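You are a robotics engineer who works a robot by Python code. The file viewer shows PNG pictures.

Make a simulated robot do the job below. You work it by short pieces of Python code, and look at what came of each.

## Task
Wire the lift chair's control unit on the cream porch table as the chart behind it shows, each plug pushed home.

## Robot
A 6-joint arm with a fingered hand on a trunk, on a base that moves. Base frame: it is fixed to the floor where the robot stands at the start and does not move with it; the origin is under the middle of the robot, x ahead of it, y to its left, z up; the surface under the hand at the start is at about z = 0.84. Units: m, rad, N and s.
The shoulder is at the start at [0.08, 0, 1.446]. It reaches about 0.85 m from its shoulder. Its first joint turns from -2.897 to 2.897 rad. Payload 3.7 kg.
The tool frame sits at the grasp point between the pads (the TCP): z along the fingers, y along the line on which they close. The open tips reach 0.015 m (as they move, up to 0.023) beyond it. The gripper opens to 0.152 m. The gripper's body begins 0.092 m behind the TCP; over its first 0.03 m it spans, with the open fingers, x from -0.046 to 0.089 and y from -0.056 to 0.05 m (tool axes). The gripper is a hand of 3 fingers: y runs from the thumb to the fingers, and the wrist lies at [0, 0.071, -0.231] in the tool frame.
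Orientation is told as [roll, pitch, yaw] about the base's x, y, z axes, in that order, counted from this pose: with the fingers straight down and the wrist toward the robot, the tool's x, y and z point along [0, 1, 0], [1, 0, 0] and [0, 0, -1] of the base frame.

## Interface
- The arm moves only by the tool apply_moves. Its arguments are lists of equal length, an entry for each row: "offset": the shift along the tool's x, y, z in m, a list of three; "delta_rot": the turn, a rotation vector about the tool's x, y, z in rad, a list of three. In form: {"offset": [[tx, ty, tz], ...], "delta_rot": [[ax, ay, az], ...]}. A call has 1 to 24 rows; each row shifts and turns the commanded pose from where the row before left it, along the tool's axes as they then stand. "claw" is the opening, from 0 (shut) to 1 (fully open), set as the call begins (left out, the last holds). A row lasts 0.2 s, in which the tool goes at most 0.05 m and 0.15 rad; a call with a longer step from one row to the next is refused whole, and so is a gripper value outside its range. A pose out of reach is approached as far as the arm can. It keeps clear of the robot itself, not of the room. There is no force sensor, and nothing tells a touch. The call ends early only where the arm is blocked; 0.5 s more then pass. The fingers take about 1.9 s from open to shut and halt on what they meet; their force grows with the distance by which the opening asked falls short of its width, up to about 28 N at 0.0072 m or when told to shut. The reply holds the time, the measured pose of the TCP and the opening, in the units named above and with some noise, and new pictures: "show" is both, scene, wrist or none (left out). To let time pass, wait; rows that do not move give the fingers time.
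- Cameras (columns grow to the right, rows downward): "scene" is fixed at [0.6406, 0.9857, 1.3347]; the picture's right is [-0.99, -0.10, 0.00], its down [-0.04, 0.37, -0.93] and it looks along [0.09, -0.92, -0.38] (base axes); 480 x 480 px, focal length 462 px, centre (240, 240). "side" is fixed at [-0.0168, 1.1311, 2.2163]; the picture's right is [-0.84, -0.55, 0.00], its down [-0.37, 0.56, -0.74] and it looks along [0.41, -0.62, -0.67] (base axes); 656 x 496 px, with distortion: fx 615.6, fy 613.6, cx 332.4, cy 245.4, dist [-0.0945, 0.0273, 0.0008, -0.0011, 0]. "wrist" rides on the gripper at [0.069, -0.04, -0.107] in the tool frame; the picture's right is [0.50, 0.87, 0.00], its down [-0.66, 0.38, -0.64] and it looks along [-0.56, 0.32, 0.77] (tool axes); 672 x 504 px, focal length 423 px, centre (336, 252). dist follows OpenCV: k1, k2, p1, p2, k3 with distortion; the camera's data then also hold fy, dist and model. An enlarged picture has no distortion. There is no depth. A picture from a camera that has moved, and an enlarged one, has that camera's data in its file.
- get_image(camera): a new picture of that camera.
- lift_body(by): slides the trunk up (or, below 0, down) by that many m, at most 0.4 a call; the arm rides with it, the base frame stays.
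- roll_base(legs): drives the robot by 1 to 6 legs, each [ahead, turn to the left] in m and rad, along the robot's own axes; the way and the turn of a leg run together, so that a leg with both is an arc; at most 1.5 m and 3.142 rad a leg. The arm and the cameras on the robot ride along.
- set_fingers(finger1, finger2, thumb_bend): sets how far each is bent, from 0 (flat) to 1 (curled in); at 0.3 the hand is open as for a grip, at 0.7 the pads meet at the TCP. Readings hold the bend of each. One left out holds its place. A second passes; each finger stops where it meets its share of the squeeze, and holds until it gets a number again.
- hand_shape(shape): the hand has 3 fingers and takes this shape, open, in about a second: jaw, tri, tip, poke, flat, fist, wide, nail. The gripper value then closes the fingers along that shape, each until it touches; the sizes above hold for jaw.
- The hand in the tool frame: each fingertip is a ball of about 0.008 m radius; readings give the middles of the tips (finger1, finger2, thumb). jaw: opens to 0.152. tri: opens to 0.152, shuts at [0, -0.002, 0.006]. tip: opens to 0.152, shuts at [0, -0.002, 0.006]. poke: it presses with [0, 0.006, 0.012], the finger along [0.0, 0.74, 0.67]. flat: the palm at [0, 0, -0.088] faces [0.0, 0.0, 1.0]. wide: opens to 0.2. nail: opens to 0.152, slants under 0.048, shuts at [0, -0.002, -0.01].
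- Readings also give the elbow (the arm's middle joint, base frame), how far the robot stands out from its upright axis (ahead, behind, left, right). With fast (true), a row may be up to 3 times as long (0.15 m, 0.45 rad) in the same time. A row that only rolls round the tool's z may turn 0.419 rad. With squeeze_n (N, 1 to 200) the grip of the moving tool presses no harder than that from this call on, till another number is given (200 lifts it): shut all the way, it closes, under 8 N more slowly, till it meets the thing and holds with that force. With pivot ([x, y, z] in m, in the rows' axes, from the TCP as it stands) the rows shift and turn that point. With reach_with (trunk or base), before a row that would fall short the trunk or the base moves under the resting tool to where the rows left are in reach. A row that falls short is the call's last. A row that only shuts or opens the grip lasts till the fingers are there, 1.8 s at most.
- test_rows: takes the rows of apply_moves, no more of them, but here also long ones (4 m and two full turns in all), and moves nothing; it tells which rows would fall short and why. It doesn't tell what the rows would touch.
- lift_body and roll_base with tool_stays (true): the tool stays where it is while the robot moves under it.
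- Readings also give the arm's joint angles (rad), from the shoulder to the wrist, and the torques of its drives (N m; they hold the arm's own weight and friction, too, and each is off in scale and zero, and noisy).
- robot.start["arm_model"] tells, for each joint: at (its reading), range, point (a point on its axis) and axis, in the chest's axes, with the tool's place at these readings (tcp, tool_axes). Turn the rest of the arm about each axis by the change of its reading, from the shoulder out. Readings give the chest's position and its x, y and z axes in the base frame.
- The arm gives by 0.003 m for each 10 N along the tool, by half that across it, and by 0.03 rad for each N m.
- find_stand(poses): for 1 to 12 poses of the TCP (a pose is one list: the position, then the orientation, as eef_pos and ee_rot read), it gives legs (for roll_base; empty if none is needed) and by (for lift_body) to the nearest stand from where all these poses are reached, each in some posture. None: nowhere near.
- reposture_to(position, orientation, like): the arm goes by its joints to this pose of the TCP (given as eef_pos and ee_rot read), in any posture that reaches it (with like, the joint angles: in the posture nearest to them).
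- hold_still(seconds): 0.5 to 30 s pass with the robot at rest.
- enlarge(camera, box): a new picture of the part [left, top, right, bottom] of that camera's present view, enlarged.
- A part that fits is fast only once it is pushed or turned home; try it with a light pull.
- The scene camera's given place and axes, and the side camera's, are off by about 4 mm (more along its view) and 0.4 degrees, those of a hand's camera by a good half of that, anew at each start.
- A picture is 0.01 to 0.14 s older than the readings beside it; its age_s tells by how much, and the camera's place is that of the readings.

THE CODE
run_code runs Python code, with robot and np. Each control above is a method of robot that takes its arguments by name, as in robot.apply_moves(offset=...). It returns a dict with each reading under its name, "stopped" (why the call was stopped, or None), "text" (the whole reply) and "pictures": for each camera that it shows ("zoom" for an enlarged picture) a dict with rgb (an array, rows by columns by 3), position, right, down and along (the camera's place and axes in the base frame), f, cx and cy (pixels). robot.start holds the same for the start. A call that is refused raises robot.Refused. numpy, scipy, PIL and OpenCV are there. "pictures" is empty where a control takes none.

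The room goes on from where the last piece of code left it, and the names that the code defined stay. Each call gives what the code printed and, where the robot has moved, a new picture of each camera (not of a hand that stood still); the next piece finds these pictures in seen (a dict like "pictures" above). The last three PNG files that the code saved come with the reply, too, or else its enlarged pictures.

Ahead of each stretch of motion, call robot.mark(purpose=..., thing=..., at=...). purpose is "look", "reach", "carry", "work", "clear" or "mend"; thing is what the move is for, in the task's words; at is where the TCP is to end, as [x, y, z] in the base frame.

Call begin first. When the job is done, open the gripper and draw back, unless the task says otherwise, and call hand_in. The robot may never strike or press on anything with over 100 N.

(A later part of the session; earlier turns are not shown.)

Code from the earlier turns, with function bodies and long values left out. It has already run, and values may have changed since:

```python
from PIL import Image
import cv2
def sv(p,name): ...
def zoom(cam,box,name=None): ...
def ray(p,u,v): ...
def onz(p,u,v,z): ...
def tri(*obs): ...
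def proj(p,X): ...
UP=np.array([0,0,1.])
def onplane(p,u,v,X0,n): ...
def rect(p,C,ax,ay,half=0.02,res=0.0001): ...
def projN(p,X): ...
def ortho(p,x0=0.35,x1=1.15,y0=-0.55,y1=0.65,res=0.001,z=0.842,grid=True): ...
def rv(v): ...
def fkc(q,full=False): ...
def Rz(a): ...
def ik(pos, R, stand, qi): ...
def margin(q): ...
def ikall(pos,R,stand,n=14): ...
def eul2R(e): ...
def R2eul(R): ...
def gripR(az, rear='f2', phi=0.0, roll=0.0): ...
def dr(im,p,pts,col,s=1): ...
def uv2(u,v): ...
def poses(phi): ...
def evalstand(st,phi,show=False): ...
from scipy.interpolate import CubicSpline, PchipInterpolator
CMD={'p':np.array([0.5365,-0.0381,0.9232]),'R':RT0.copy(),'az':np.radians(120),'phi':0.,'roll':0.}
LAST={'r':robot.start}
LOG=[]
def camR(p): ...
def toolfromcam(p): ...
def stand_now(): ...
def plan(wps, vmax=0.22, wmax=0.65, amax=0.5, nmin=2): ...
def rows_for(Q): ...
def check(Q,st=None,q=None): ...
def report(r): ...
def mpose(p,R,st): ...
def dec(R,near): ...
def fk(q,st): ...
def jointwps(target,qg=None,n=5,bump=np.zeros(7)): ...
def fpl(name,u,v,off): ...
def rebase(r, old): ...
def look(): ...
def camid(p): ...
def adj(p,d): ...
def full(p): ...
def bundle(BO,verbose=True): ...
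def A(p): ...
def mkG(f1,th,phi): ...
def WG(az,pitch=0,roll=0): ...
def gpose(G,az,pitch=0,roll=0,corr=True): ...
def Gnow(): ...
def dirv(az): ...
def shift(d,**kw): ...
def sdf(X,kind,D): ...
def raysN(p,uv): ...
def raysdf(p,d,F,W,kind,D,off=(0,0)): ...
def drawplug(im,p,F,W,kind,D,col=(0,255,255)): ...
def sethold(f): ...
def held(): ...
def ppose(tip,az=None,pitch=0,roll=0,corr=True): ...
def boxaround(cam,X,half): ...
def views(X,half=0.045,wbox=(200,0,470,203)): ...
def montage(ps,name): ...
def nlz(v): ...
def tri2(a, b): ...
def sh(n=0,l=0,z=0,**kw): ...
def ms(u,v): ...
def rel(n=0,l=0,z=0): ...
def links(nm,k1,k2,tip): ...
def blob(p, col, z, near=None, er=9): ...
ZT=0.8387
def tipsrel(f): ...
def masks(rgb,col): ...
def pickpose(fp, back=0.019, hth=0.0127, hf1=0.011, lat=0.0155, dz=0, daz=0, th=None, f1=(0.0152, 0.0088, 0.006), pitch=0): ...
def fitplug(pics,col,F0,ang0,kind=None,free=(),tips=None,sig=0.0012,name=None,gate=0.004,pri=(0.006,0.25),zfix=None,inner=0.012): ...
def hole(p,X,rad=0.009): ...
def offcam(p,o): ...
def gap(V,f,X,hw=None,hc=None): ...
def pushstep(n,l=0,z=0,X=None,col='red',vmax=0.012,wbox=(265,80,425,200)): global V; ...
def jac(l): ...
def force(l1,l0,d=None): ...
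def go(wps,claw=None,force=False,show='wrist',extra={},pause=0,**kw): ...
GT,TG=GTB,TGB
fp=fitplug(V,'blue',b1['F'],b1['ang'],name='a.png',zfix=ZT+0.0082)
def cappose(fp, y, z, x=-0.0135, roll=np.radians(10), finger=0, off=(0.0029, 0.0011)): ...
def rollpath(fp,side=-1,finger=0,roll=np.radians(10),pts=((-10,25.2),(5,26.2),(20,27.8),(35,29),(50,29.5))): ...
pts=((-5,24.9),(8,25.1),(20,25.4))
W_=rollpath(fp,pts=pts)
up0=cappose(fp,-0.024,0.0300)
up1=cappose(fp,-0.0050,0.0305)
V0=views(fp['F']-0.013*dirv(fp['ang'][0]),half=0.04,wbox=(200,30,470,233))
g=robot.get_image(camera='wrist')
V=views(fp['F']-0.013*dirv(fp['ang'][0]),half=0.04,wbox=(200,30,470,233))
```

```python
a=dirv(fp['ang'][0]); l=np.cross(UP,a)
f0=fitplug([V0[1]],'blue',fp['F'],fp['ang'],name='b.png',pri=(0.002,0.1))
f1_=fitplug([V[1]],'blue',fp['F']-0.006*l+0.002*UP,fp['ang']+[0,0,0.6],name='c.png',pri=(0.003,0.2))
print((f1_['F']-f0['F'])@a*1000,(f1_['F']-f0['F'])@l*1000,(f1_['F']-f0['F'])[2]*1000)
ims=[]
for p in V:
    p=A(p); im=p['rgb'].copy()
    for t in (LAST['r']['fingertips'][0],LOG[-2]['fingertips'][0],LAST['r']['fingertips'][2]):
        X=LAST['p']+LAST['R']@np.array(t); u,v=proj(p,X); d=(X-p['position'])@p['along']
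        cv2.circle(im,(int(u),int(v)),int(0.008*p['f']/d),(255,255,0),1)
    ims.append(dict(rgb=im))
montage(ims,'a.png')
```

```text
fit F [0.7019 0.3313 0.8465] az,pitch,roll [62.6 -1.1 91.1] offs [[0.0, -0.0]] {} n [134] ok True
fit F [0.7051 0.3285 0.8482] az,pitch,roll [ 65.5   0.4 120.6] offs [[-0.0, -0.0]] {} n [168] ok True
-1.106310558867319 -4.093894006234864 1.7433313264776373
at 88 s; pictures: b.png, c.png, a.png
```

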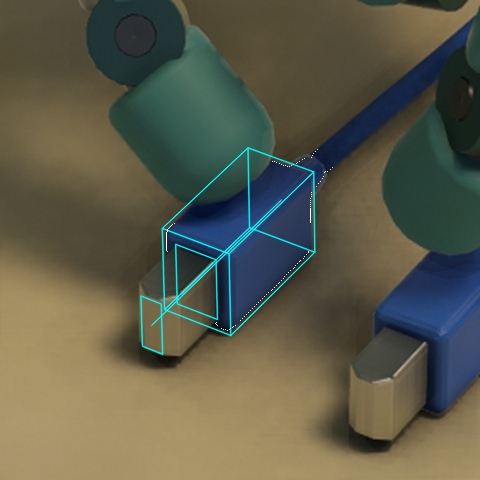

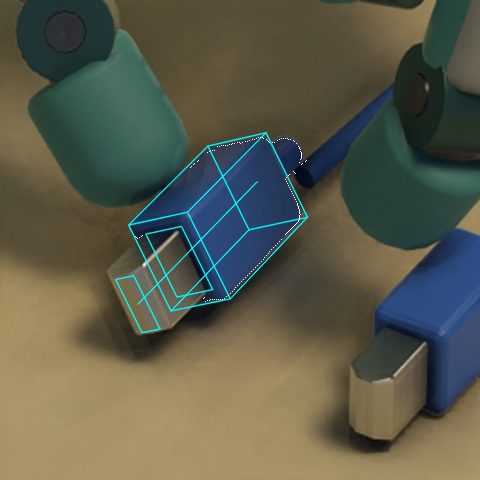

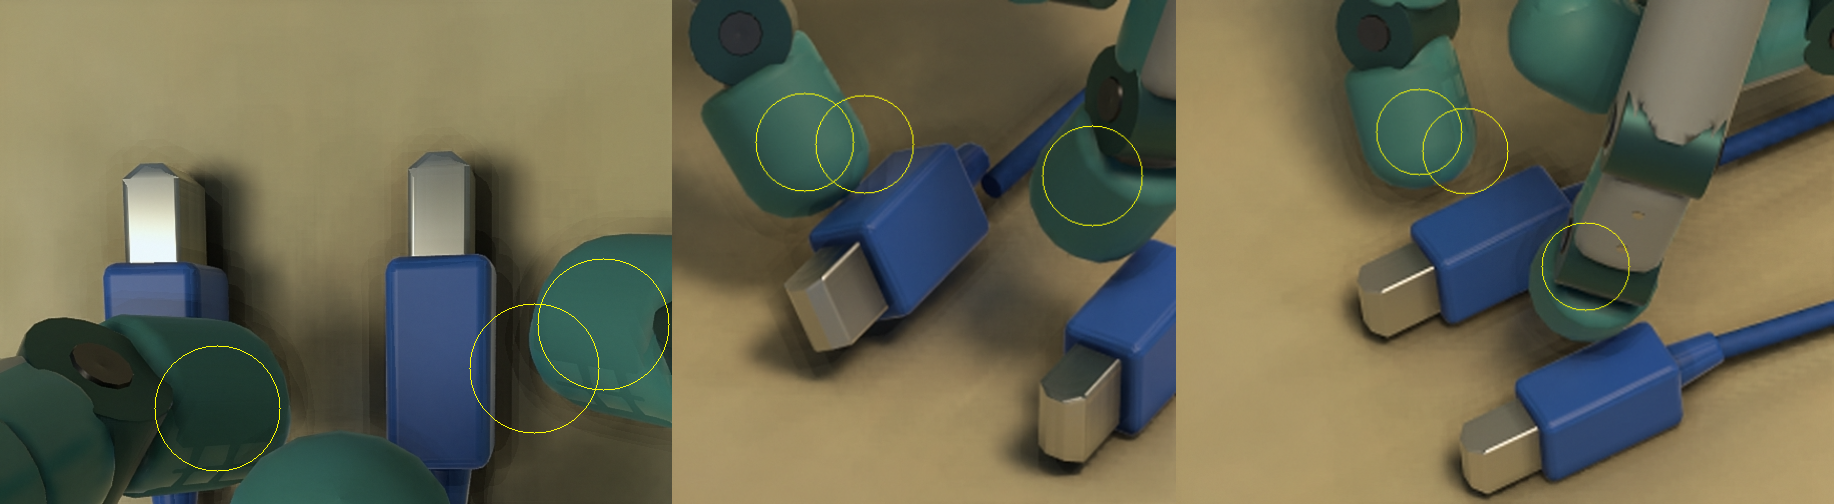

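```python
def tippose(fp,t,x,y,z,roll=0,pitch=0):
    # a point t of the hand at x along the plug (from its shoulder), y to the left, z over the table
    az=fp['ang'][0]; a=dirv(az); l=np.cross(UP,a); Pt=fp['F']+x*a+y*l; Pt[2]=ZT+z
    return gpose(Pt-WG(az,pitch,roll)@(TG.T@(np.array(t)-GT)),az,pitch,roll)
T2=np.array([-0.0147,0.009,0.0061])
w=tippose(fp,T2,-0.015,-0.0040,0.0365,roll=np.radians(3))
w0=(CMD['p']+0.012*UP+0.2*(w[0]-CMD['p'])*[1,1,0],CMD['az'],CMD['phi'],CMD['roll'])
print(w[0]-CMD['p'],check(plan([w])))
robot.mark(purpose='mend',thing='blue lead plug',at=list(w[0]))
r=go([w],vmax=0.08)
r=robot.set_fingers(finger2=0.65); report(r); look()
V=views(fp['F']-0.013*dirv(fp['ang'][0])+0.01*UP,half=0.045,wbox=(200,60,470,263))
def ring(V,name,which=(0,1,2)):
    ims=[]
    for p in V:
        p=A(p); im=p['rgb'].copy()
        for i in which:
            X=LAST['p']+LAST['R']@np.array(LAST['r']['fingertips'][i]); u,v=proj(p,X); d=(X-p['position'])@p['along']
            cv2.circle(im,(int(u),int(v)),int(0.008*p['f']/d),(255,255,0),1)
        ims.append(dict(rgb=im))
    montage(ims,name)
ring(V,'a.png')
def tipsT(fp):
    a=dirv(fp['ang'][0]); l=np.cross(UP,a)
    for nm,t in zip(('f1','f2','th'),LAST['r']['fingertips']):
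        X=LAST['p']+LAST['R']@np.array(t); print(nm,'along %.1f left %.1f over table %.1f'%((X-fp['F'])@a*1000,(X-fp['F'])@l*1000,(X[2]-ZT)*1000))
tipsT(fp)
```

```text
[0.0258 0.0155 0.0219] {'n': 3, 'margin': 0.634, 'err': 0.0, 'jump': 0.06, 'q': array([-0.55,  0.08,  1.49,  1.04, -1.35,  1.25])}
t 89.1 stop None eef [0.7032 0.3273 0.8877] cam-cmd [1.1 1.7 0.5] mm rot [ 0.11 -0.01  0.03] deg eef-cmd [-0.7  2.5 -0.1]
  bend [0.6, 0.95, 0.35] tips [[0.0239, 0.014, 0.0069], [0.0182, -0.0103, -0.0372], [-0.0007, -0.0173, 0.0057]] q [-0.56, 0.086, 0.0, 1.478, 1.04, -1.333, 1.251] tau [-0.53, 7.18, 0.94, 5.75, 0.77, 0.2, -0.03]
t 90.3 stop None eef [0.7028 0.3271 0.8876] eef-cmd [-1.1  2.3 -0.2]
  bend [0.6, 0.72, 0.66] tips [[0.0239, 0.014, 0.0069], [-0.0082, 0.0043, -0.0024], [-0.0007, -0.0173, 0.0057]] q [-0.56, 0.084, 0.0, 1.478, 1.042, -1.333, 1.251] tau [-0.74, 7.47, 1.36, 5.56, 0.71, 0.14, 0.04]
cam-cmd [0.6 1.4 0.4] rot [0.17 0.02 0.02]
f1 along 12.6 left -28.9 over table 48.4
f2 along -12.1 left -4.4 over table 47.2
th along 7.0 left 10.5 over table 49.0
at 90 s; pictures: scene, wrist, side, a.png
```

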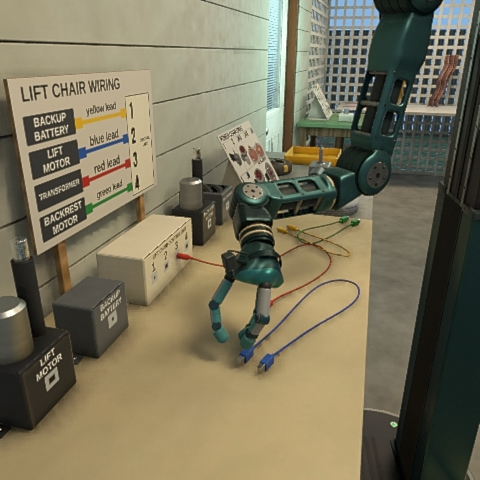

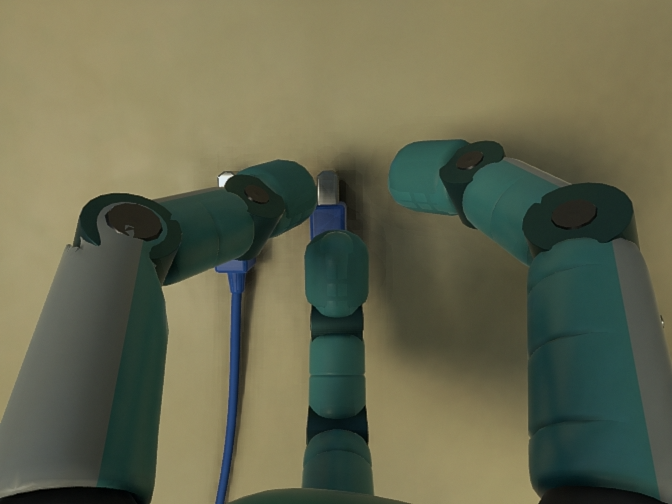

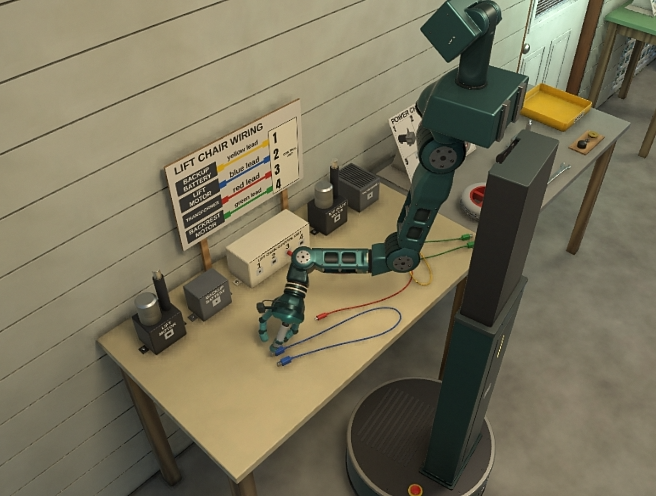

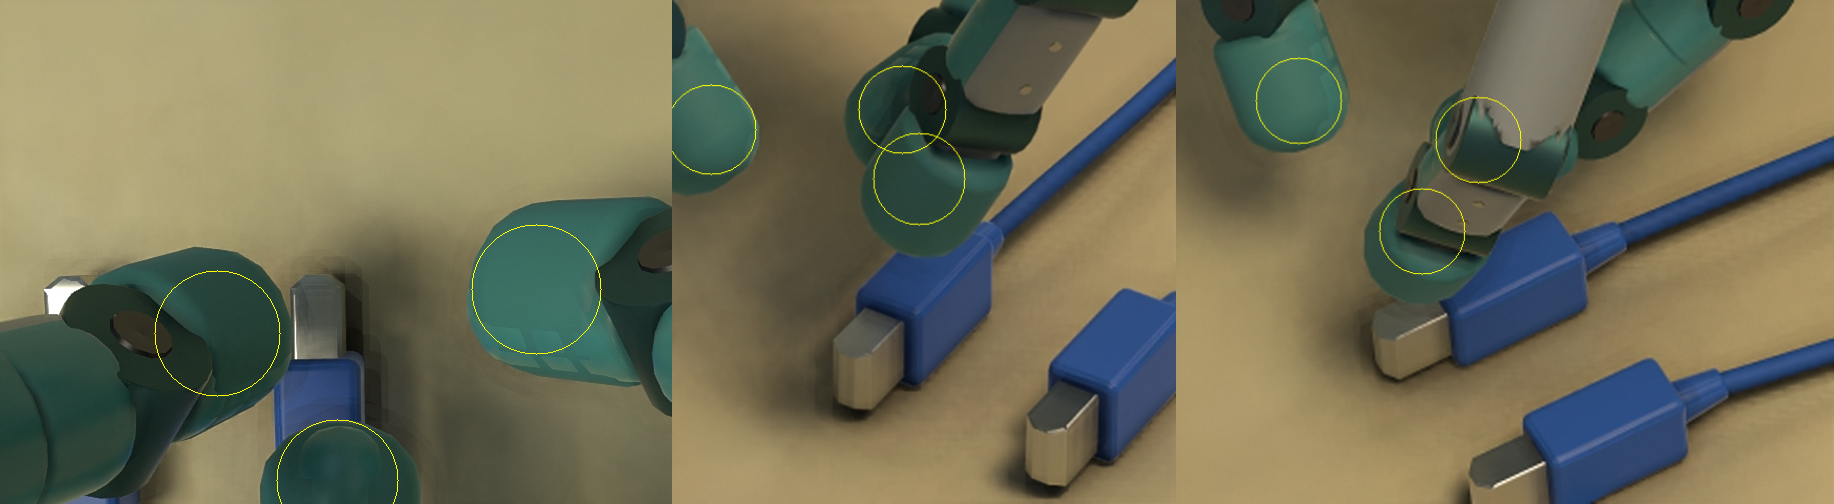

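```python
r=robot.hold_still(seconds=0.5); report(r); look(); tipsT(fp)
V=views(fp['F']-0.013*dirv(fp['ang'][0])+0.015*UP,half=0.05,wbox=(200,90,470,293)); ring(V,'a.png')
```

```text
t 90.8 stop None eef [0.7028 0.327  0.8877] eef-cmd [-1.1  2.2 -0.1]
  bend [0.6, 0.66, 0.65] tips [[0.0239, 0.014, 0.0069], [-0.0128, 0.0076, 0.0054], [-0.0007, -0.0173, 0.0057]] q [-0.56, 0.084, 0.0, 1.477, 1.042, -1.333, 1.251] tau [-0.29, 7.36, 0.88, 5.11, 0.65, 0.15, 0.04]
cam-cmd [0.6 1.4 0.5] rot [0.17 0.02 0.03]
f1 along 12.6 left -28.9 over table 48.5
f2 along -13.4 left -4.4 over table 37.8
th along 7.0 left 10.5 over table 49.1
at 91 s; pictures: scene, wrist, side, a.png
```

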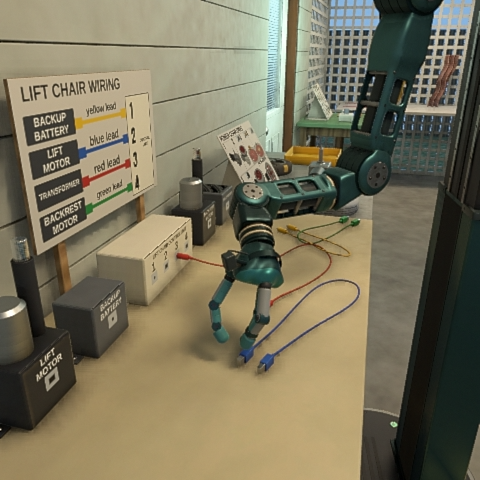

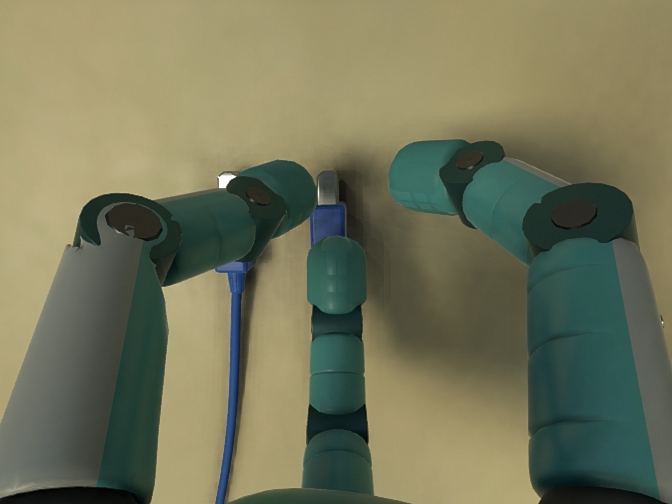

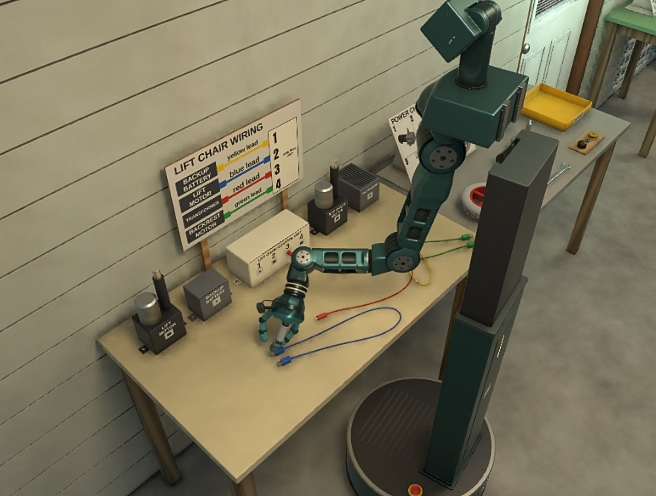

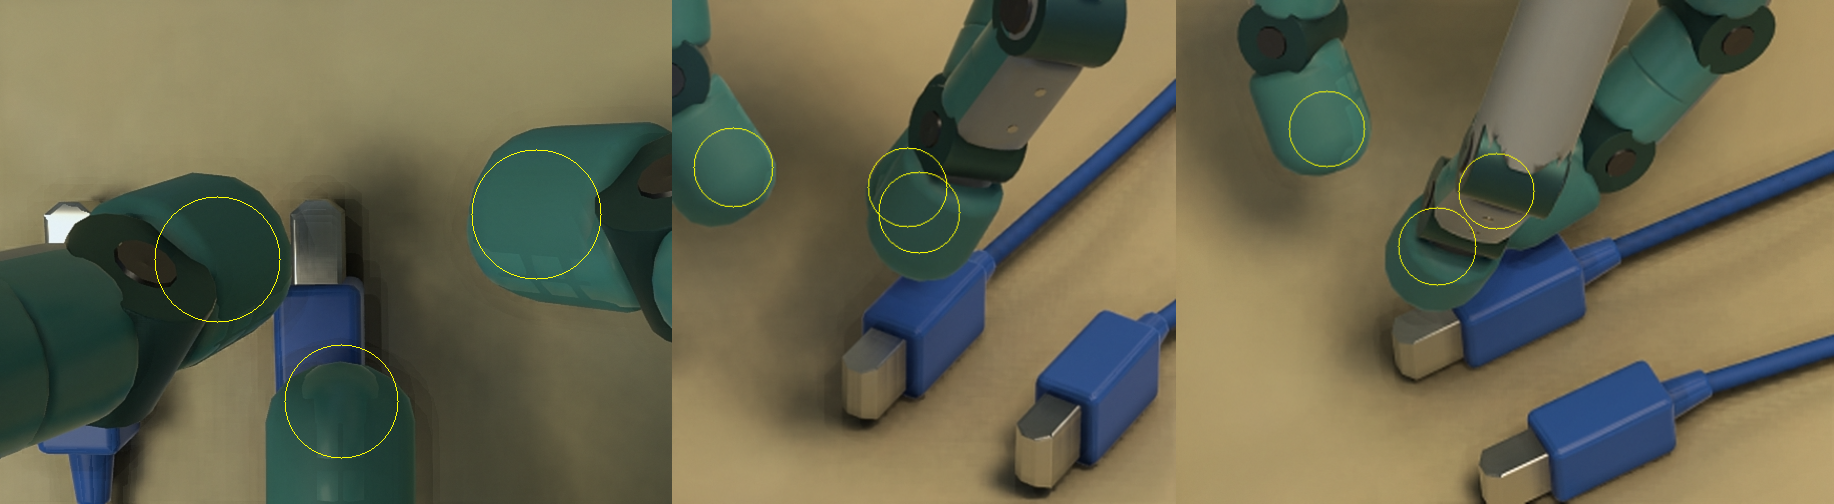

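```python
def roll2(fp,pts,side=-1,x=-0.0125,roll=np.radians(3),t=None):
    t=LAST['r']['fingertips'][1] if t is None else t
    return [tippose(fp,t,x,side*(0.0066+r_*np.sin(np.radians(a_))/1000),r_*np.cos(np.radians(a_))/1000+0.0027,roll=roll) for a_,r_ in pts]
REF=LOG[-1]
W_=roll2(fp,((-5,25.2),(8,25.5),(22,26.2),(36,26.8)))
robot.mark(purpose='work',thing='blue lead plug',at=list(W_[-1][0]))
r=go(W_[:1],vmax=0.025); force(LOG[-1],REF); tipsT(fp)
V0=views(fp['F']-0.013*dirv(fp['ang'][0])+0.005*UP,half=0.04,wbox=(200,90,470,293)); ring(V0,'a.png',(1,))
```

```text
t 91.7 stop None eef [0.7027 0.3266 0.8791] cam-cmd [0.7 0.7 1.1] mm rot [0.26 0.22 0.01] deg eef-cmd [-1.5  1.1  1.3]
  bend [0.6, 0.65, 0.65] tips [[0.0239, 0.014, 0.0069], [-0.0155, 0.0089, 0.0068], [-0.0007, -0.0173, 0.0057]] q [-0.56, 0.089, 0.0, 1.435, 1.051, -1.314, 1.216] tau [-0.45, 7.46, 1.39, 4.7, 0.51, 0.17, -0.03]
dtau [-0.16  0.1  -0.41 -0.14  0.02 -0.07] per N along n [ 0.381  0.424  0.173 -0.115  0.215 -0.063] F(n,l,z) [ 0.3  1.1 -1.7] n only 0.3
f1 along 12.8 left -29.3 over table 39.2
f2 along -15.1 left -4.4 over table 25.8
th along 7.3 left 10.1 over table 39.8
at 92 s; pictures: scene, wrist, side, a.png
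```

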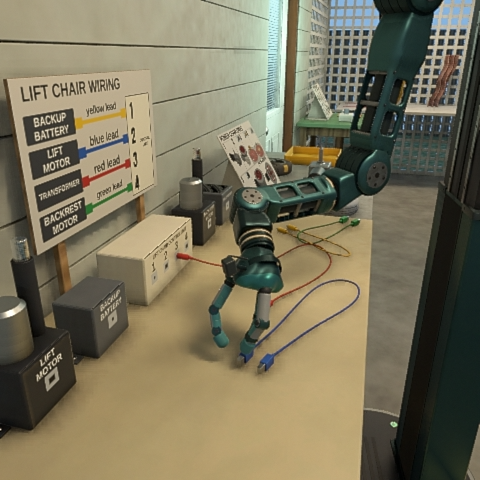

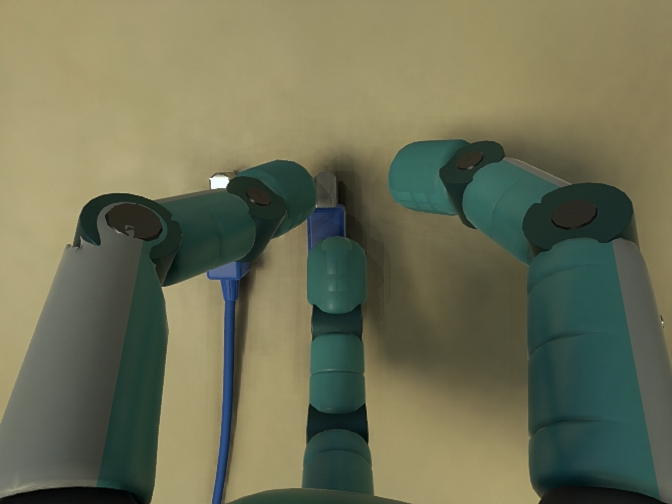

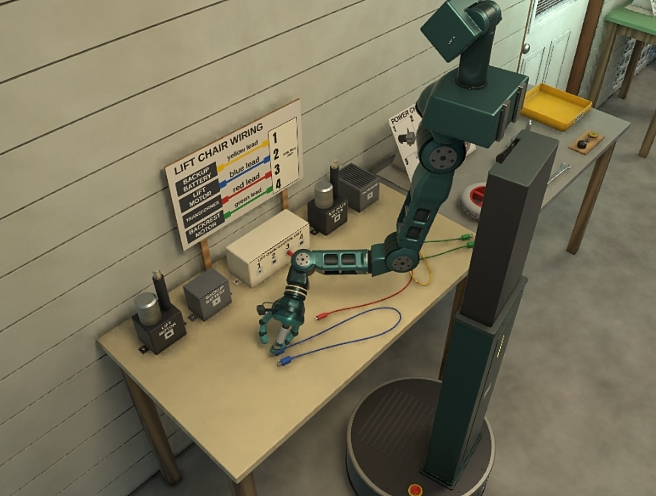

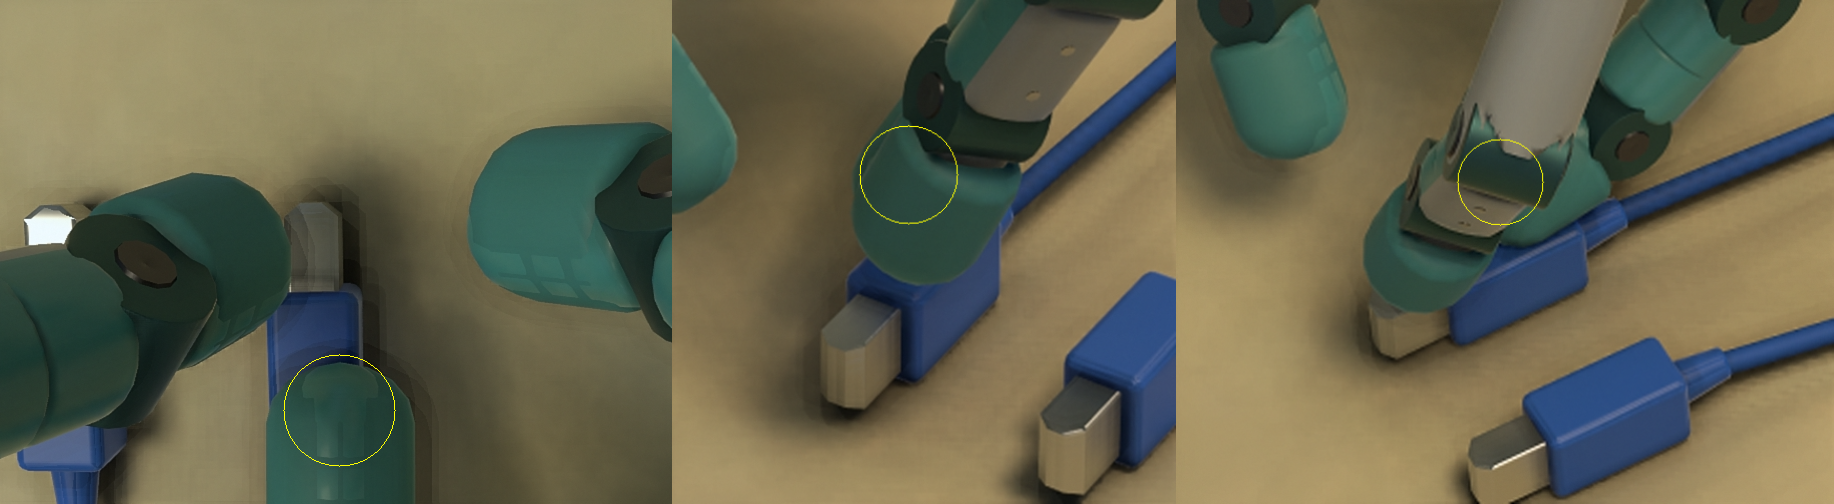

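```python
r=shift(-0.0018*UP+0.002*dirv(fp['ang'][0]),vmax=0.02); force(LOG[-1],REF); tipsT(fp)
V0=views(fp['F']-0.013*dirv(fp['ang'][0])+0.005*UP,half=0.04,wbox=(200,90,470,293)); ring(V0,'a.png',(1,))
```

```text
t 92.5 stop None eef [0.7051 0.3271 0.8773] cam-cmd [0.8 0.7 2.6] mm rot [0.12 0.23 0.02] deg eef-cmd [-0.  -0.2  1.3]
  bend [0.6, 0.65, 0.65] tips [[0.0239, 0.014, 0.0069], [-0.0155, 0.0089, 0.0068], [-0.0007, -0.0173, 0.0057]] q [-0.562, 0.096, 0.0, 1.424, 1.051, -1.311, 1.216] tau [-1.16, 6.73, 1.22, 4.48, 0.22, -0.01, 0.15]
dtau [-0.87 -0.63 -0.63 -0.43 -0.16  0.11] per N along n [ 0.382  0.423  0.173 -0.115  0.215 -0.063] F(n,l,z) [-0.2  0.4 -3. ] n only -0.3
f1 along 14.8 left -29.3 over table 38.9
f2 along -13.2 left -4.4 over table 25.6
th along 9.2 left 10.1 over table 39.5
at 92 s; pictures: scene, wrist, side, a.png
```

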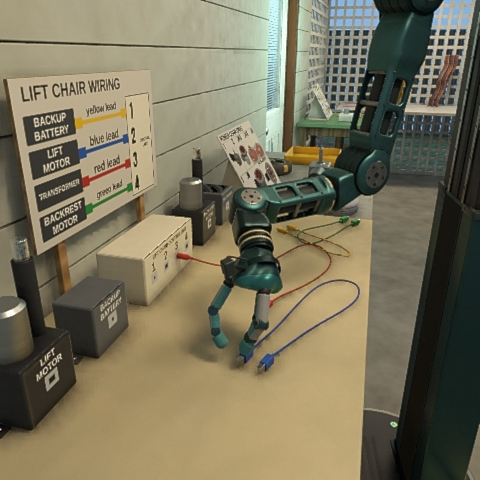

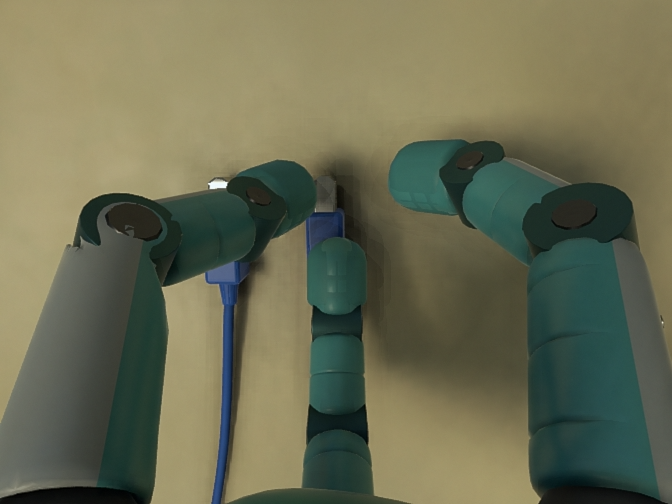

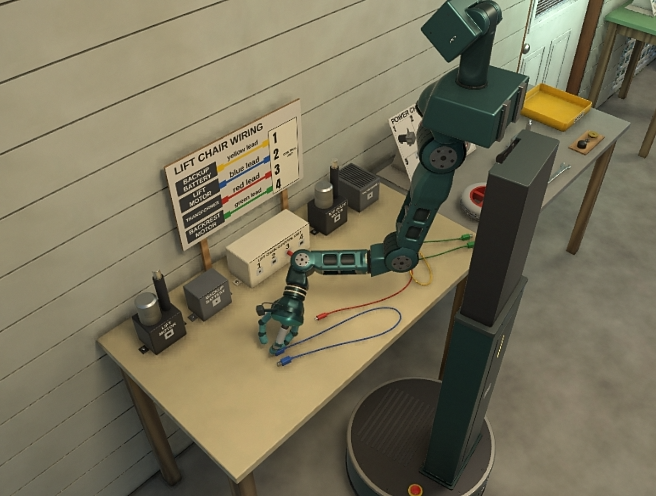

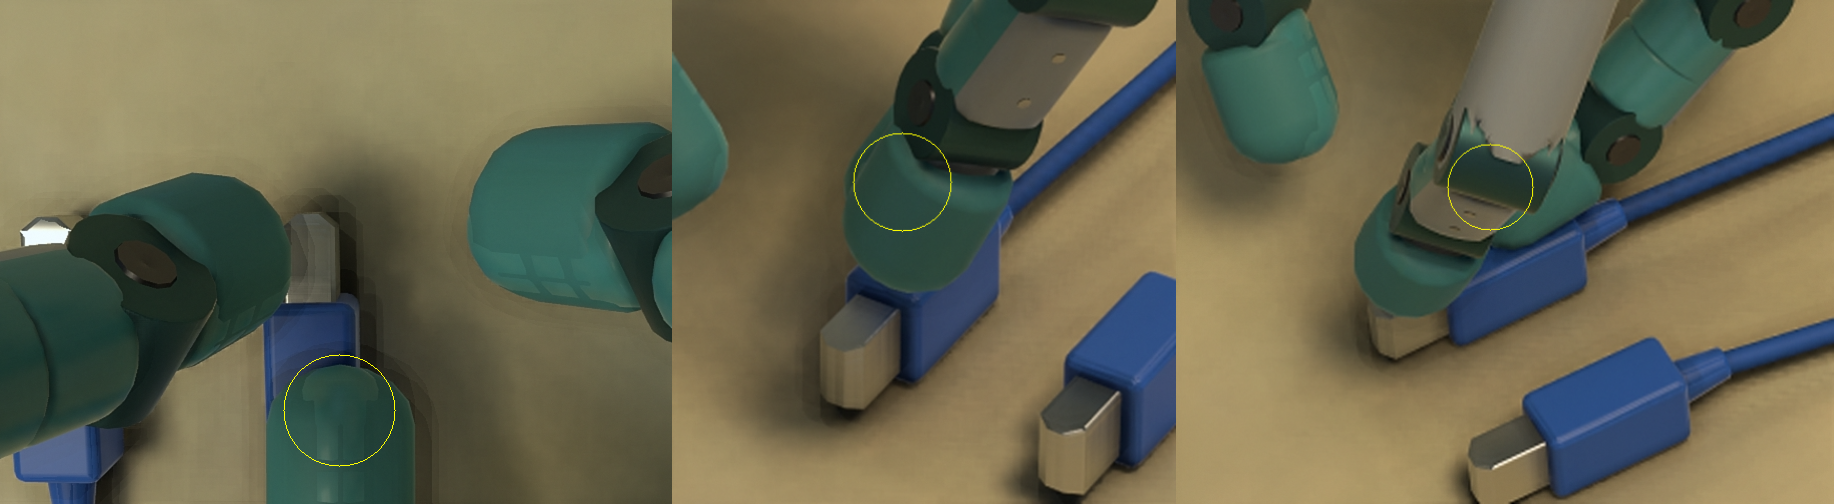

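```python
a=dirv(fp['ang'][0]); l=np.cross(UP,a)
def relp(y,z,x=0): return (CMD['p']+(x*a+y*l+z*UP)/1000,CMD['az'],CMD['phi'],CMD['roll'])
r=go([relp(-5.5,-0.3),relp(-11.3,-1.2),relp(-17.2,-3.7)],vmax=0.02); force(LOG[-1],REF); tipsT(fp)
V0=views(fp['F']-0.013*a-0.008*l+0.005*UP,half=0.04,wbox=(200,90,470,293)); ring(V0,'a.png',(1,))
```

```text
t 94.0 stop None eef [0.7197 0.3197 0.8719] cam-cmd [0.6 2.1 0.8] mm rot [-0.24 -0.23  0.17] deg eef-cmd [-0.9 -0.1 -0.4]
  bend [0.6, 0.62, 0.65] tips [[0.0239, 0.014, 0.0069], [-0.0197, 0.0102, 0.0083], [-0.0007, -0.0173, 0.0057]] q [-0.525, 0.126, 0.0, 1.367, 1.049, -1.328, 1.169] tau [0.13, 7.94, 1.31, 4.95, 0.73, 0.06, -0.09]
dtau [ 0.42  0.58 -0.16  0.08 -0.09 -0.13] per N along n [ 0.377  0.442  0.185 -0.106  0.22  -0.063] F(n,l,z) [-0.  -0.1  0.8] n only 0.0
f1 along 16.1 left -45.7 over table 33.6
f2 along -15.1 left -19.9 over table 16.8
th along 10.4 left -6.3 over table 33.8
at 94 s; pictures: scene, wrist, side, a.png
```

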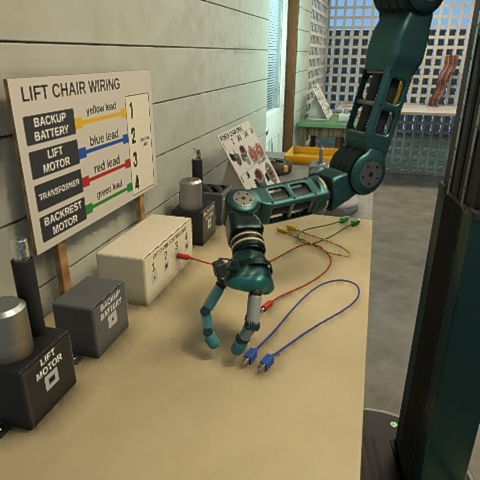

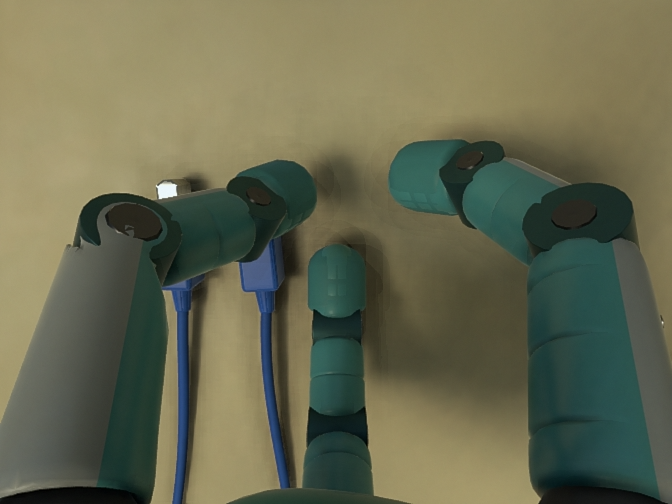

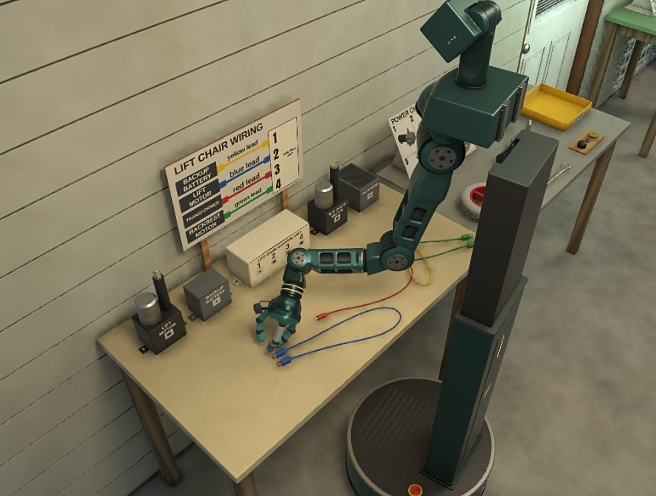

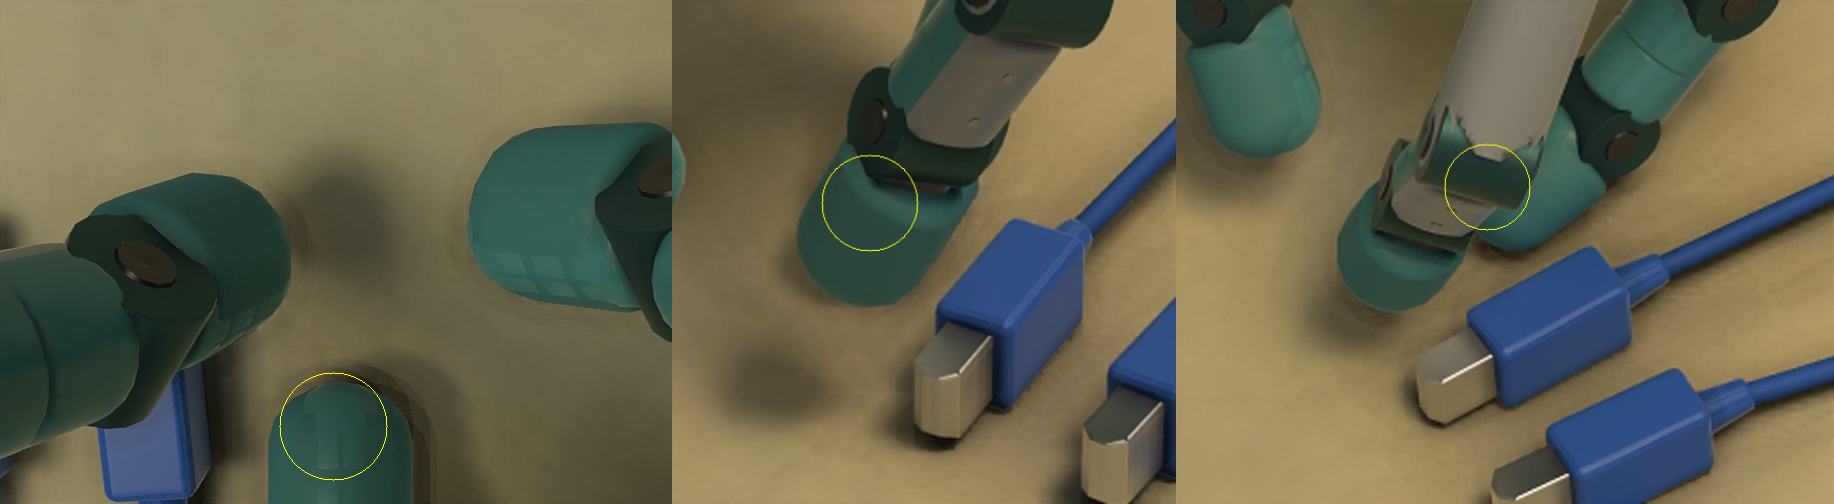

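```python
import itertools,time
def sim2d(path,P,T=1.6,dt=4e-5,rec=40):
    # path(s)->(finger centre xz, thumb centre xz) in mm, x to the right; P dict of arrays
    n=len(P['mt']); m=0.012; I=m*(0.0132**2+0.0164**2)/12*1.0; rr=P['rr']*1e-3; hx=0.0066-rr; hz=0.0082-rr; R=P['R']*1e-3
    c=np.c_[-0.0066*np.ones(n)+P['ex']*1e-3,0.0082*np.ones(n)]; v=np.zeros((n,2)); th=np.zeros(n); w=np.zeros(n)   # th clockwise
    d=np.zeros((n,2)); vd=np.zeros((n,2)); M=1.0; ka=P['ka']*1e3; kc=2e4; cc=6.; S=np.zeros((6,n)); out=[]; fmax=np.zeros(n)
    ns=int(T/dt); prev=None
    for i in range(ns):
        if i%25==0:
            s0=np.array(path(i/ns))*1e-3; s1=np.array(path(min(1,(i+25)/ns)))*1e-3; vb=(s1-s0)/(25*dt)
        B=s0+vb*(i%25)*dt
        cs,sn=np.cos(th),np.sin(th); F=np.zeros((n,2)); F[:,1]=-m*9.81; Tq=-P['ks']*1e-3*th/1.57-2e-6*w; Fd=np.zeros((n,2))
        def con(k,px,pz,nx,nz,pen,vox,voz,mu):
            nonlocal Tq
            vx=v[:,0]+w*pz-vox; vz=v[:,1]-w*px-voz; vn=vx*nx+vz*nz; vt=vx*nz-vz*nx
            fn=np.where(pen>0,np.maximum(0,kc*pen-cc*vn),0); S[k]=np.clip(S[k]+vt*dt,-mu*fn/kc,mu*fn/kc); ft=np.clip(-kc*S[k]-cc*vt,-mu*fn,mu*fn)
            fx=fn*nx+ft*nz; fz=fn*nz-ft*nx; F[:,0]+=fx; F[:,1]+=fz; Tq=Tq+pz*fx-px*fz; return fx,fz
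        for k,(a_,b_) in enumerate(((1,-1),(-1,-1),(1,1),(-1,1))):
            px=a_*hx*cs+b_*hz*sn; pz=-a_*hx*sn+b_*hz*cs-rr
            con(k,px,pz,0.,1.,-(c[:,1]+pz),0,0,P['mt'])
        for k in range(2):
            bx=B[k][0]+d[:,0]-c[:,0]; bz=B[k][1]+d[:,1]+P['ez']*1e-3-c[:,1]; lx=bx*cs-bz*sn; lz=bx*sn+bz*cs
            qx=np.clip(lx,-hx,hx); qz=np.clip(lz,-hz,hz); wx=qx*cs+qz*sn; wz=-qx*sn+qz*cs; ex=wx-bx; ez=wz-bz; dist=np.hypot(ex,ez)+1e-12; nx=ex/dist; nz=ez/dist
            om=B.shape[0]>2 and vb[2][0]*1e3 or 0.
            fx,fz=con(4+k,wx-nx*rr,wz-nz*rr,nx,nz,R+rr-dist,vb[k][0]+vd[:,0]+om*R*nz,vb[k][1]+vd[:,1]-om*R*nx,P['mf']); Fd[:,0]-=fx; Fd[:,1]-=fz; fmax=np.maximum(fmax,np.hypot(fx,fz))
        v+=F/m*dt; w+=Tq/I*dt; c+=v*dt; th+=w*dt
        vd+=(Fd-ka[:,None]*d-2*np.sqrt(ka*M)[:,None]*vd)/M*dt; d+=vd*dt
        if i%(ns//rec)==0: out.append(np.c_[c*1e3,np.degrees(th)])
    return np.array(out),fmax
def grid(**kw):
    ks=list(kw); G=np.array(list(itertools.product(*kw.values())),float); return {k:G[:,i] for i,k in enumerate(ks)}
def mkpath(K):
    K=np.array(K,float); f=PchipInterpolator(K[:,0],K[:,1:],axis=0)
    def path(s):
        x,z,ro,D=f(s); ro=np.radians(ro); return [[x,z],[x-D*np.cos(ro),z+D*np.sin(ro)],[ro,0]]
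    return path
# attempt 3 replayed
P=grid(mt=[0.3,0.5,0.8,1.0],mf=[0.4,0.7,1.1],ks=[0,2.0],rr=[0.2],R=[10.4],ex=[0],ez=[0],ka=[1.5])
t0=time.time()
o,fm=sim2d(mkpath([[0,-2.2,27.5,60,60],[0.15,-2.2,24.6,60,60],[0.35,3.3,24.3,60,60],[0.55,9.1,23.4,60,60],[0.75,14.2,19.5,60,60],[1,14.3,18,60,60]]),P)
print(time.time()-t0)
for i in range(len(fm)): print({k:P[k][i] for k in('mt','mf','ks')},'end x %.1f th %.0f maxth %.0f fmax %.1f'%(o[-1,i,0]+6.6,o[-1,i,2],o[:,i,2].max(),fm[i]))
V=views(fp['F']-0.013*a+0.02*l,half=0.05,wbox=(130,130,400,333))
fp1=fitplug([V[2],V[1]],'blue',fp['F']+0.009*l,fp['ang'],name='a.png',zfix=ZT+0.0082)
print((fp1['F']-fp['F'])@l)
```

```text
34.55390405654907
{'mt': np.float64(0.3), 'mf': np.float64(0.4), 'ks': np.float64(0.0)} end x 3.6 th 90 maxth 90 fmax 3.9
{'mt': np.float64(0.3), 'mf': np.float64(0.4), 'ks': np.float64(2.0)} end x 3.2 th 49 maxth 50 fmax 3.9
{'mt': np.float64(0.3), 'mf': np.float64(0.7), 'ks': np.float64(0.0)} end x 3.5 th 90 maxth 90 fmax 6.3
{'mt': np.float64(0.3), 'mf': np.float64(0.7), 'ks': np.float64(2.0)} end x -2.2 th 0 maxth 54 fmax 6.5
{'mt': np.float64(0.3), 'mf': np.float64(1.1), 'ks': np.float64(0.0)} end x 3.3 th 90 maxth 90 fmax 6.3
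{'mt': np.float64(0.3), 'mf': np.float64(1.1), 'ks': np.float64(2.0)} end x -4.6 th -0 maxth 55 fmax 6.5
{'mt': np.float64(0.5), 'mf': np.float64(0.4), 'ks': np.float64(0.0)} end x 4.4 th 72 maxth 72 fmax 4.9
{'mt': np.float64(0.5), 'mf': np.float64(0.4), 'ks': np.float64(2.0)} end x 4.2 th 56 maxth 56 fmax 5.1
{'mt': np.float64(0.5), 'mf': np.float64(0.7), 'ks': np.float64(0.0)} end x 10.0 th 59 maxth 59 fmax 8.3
{'mt': np.float64(0.5), 'mf': np.float64(0.7), 'ks': np.float64(2.0)} end x 9.9 th 59 maxth 59 fmax 8.2
{'mt': np.float64(0.5), 'mf': np.float64(1.1), 'ks': np.float64(0.0)} end x 10.3 th 61 maxth 61 fmax 9.0
{'mt': np.float64(0.5), 'mf': np.float64(1.1), 'ks': np.float64(2.0)} end x 10.3 th 61 maxth 61 fmax 9.0
{'mt': np.float64(0.8), 'mf': np.float64(0.4), 'ks': np.float64(0.0)} end x 8.6 th 51 maxth 51 fmax 6.0
{'mt': np.float64(0.8), 'mf': np.float64(0.4), 'ks': np.float64(2.0)} end x 8.5 th 50 maxth 50 fmax 6.0
{'mt': np.float64(0.8), 'mf': np.float64(0.7), 'ks': np.float64(0.0)} end x 10.0 th 59 maxth 59 fmax 8.3
{'mt': np.float64(0.8), 'mf': np.float64(0.7), 'ks': np.float64(2.0)} end x 9.9 th 59 maxth 59 fmax 8.2
{'mt': np.float64(0.8), 'mf': np.float64(1.1), 'ks': np.float64(0.0)} end x 10.3 th 61 maxth 61 fmax 9.0
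{'mt': np.float64(0.8), 'mf': np.float64(1.1), 'ks': np.float64(2.0)} end x 10.3 th 61 maxth 61 fmax 9.0
{'mt': np.float64(1.0), 'mf': np.float64(0.4), 'ks': np.float64(0.0)} end x 8.6 th 51 maxth 51 fmax 6.0
{'mt': np.float64(1.0), 'mf': np.float64(0.4), 'ks': np.float64(2.0)} end x 8.5 th 50 maxth 50 fmax 6.0
{'mt': np.float64(1.0), 'mf': np.float64(0.7), 'ks': np.float64(0.0)} end x 10.0 th 59 maxth 59 fmax 8.3
{'mt': np.float64(1.0), 'mf': np.float64(0.7), 'ks': np.float64(2.0)} end x 9.9 th 59 maxth 59 fmax 8.2
{'mt': np.float64(1.0), 'mf': np.float64(1.1), 'ks': np.float64(0.0)} end x 10.3 th 61 maxth 61 fmax 9.0
{'mt': np.float64(1.0), 'mf': np.float64(1.1), 'ks': np.float64(2.0)} end x 10.3 th 61 maxth 61 fmax 9.0
fit F [0.696  0.3167 0.8471] az,pitch,roll [-17.3  22.5 110.6] offs [[0.0, 0.0], [-2.4, 2.6]] {} n [94, 150] ok True
-0.0014122646855847872
at 94 s; pictures: a.png
```

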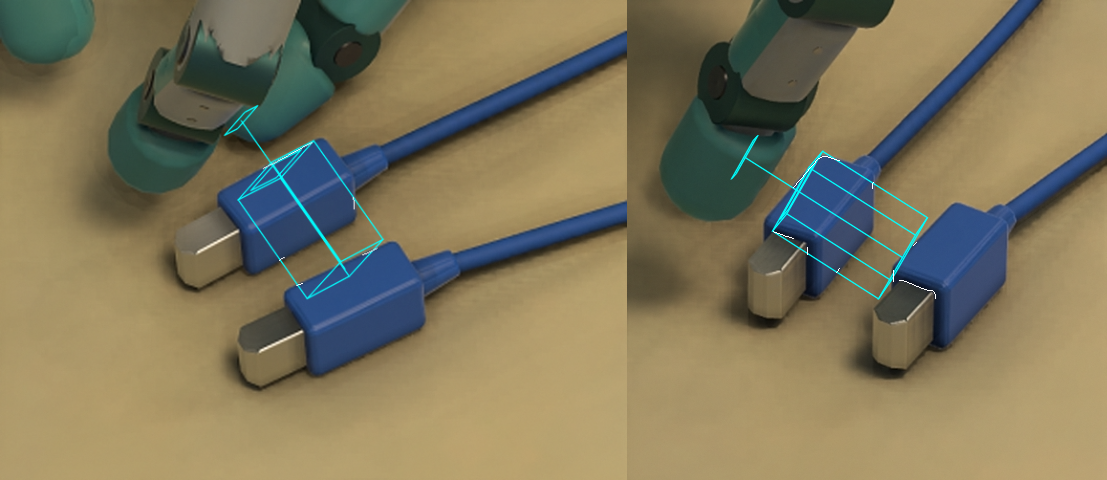

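```python
fp1=fitplug([V[2],V[1]],'blue',fp['F']+0.009*l,fp['ang'],name='a.png',zfix=ZT+0.0082,inner=0.003)
fb2=fitplug([V[2],V[1]],'blue',fp['F']+0.040*l,fp['ang'],name='b.png',zfix=ZT+0.0082,inner=0.003)
print((fp1['F']-fp['F'])@l,(fb2['F']-fp['F'])@l,(fb2['F']-fp1['F'])@a)
P=grid(mt=[0.25,0.4,0.7,1.0],mf=[0.4,0.7,1.1],ks=[0,3.0],rr=[0.2],R=[10.4],ex=[-1,1],ez=[-1,1],ka=[1.5])
def summ(o,fm,P):
    e=o[-1,:,2]; print('flat',(np.abs(e-90)<20).mean().round(2),'back',(e<30).mean().round(2),'fmax',np.percentile(fm,[50,90,100]).round(1))
    for k in ('mt','mf','ks','ex','ez'): print('  ',k,{float(v):round(float((np.abs(e-90)<20)[P[k]==v].mean()),2) for v in np.unique(P[k])})
K=[[0,-2.5,27.5,-18,41],[0.1,-2.5,25.0,-18,41],[0.25,3.5,25.0,-18,41],[0.4,9.5,24.0,-16.5,41],[0.55,14.5,21.3,-13,41],[0.7,18.5,17.0,-7,41],[0.85,20,12.5,-1,41],[1,20,12,0,38]]
o,fm=sim2d(mkpath(K),P,T=1.2,dt=5e-5); summ(o,fm,P)
print(np.round(o[::4,::16,2].T).astype(int))
```

```text
fit F [0.6933 0.3352 0.8469] az,pitch,roll [67.3 -0.8 90.8] offs [[-0.0, 0.0], [0.2, -0.3]] {} n [131, 137] ok True
fit F [0.6655 0.3488 0.8469] az,pitch,roll [63.1 -0.9 90.6] offs [[-0.0, 0.0], [0.4, -0.4]] {} n [139, 139] ok True
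0.009142060683124705 0.040081583986812205 3.1147522703467774e-05
flat 0.56 back 0.31 fmax [ 6.2 10.2 32.2]
   mt {0.25: 0.46, 0.4: 0.46, 0.7: 0.58, 1.0: 0.75}
   mf {0.4: 0.38, 0.7: 0.62, 1.1: 0.69}
   ks {0.0: 0.83, 3.0: 0.29}
   ex {-1.0: 0.56, 1.0: 0.56}
   ez {-1.0: 0.69, 1.0: 0.44}
[[ 0  1 12 28 39 59 89 90 90 90 90]
 [ 0  1 12 28 41 90 90 90 90 90 90]
 [ 0  1 12 28 41 52 81 90 90 90 90]
 [ 0  1 12 28 37 46 55 71 85 88 89]
 [ 0  1 12 28 41 52 63 74 90 90 90]
 [ 0  1 12 28 41 52 63 72 80 90 90]]
at 94 s; pictures: a.png, b.png
```

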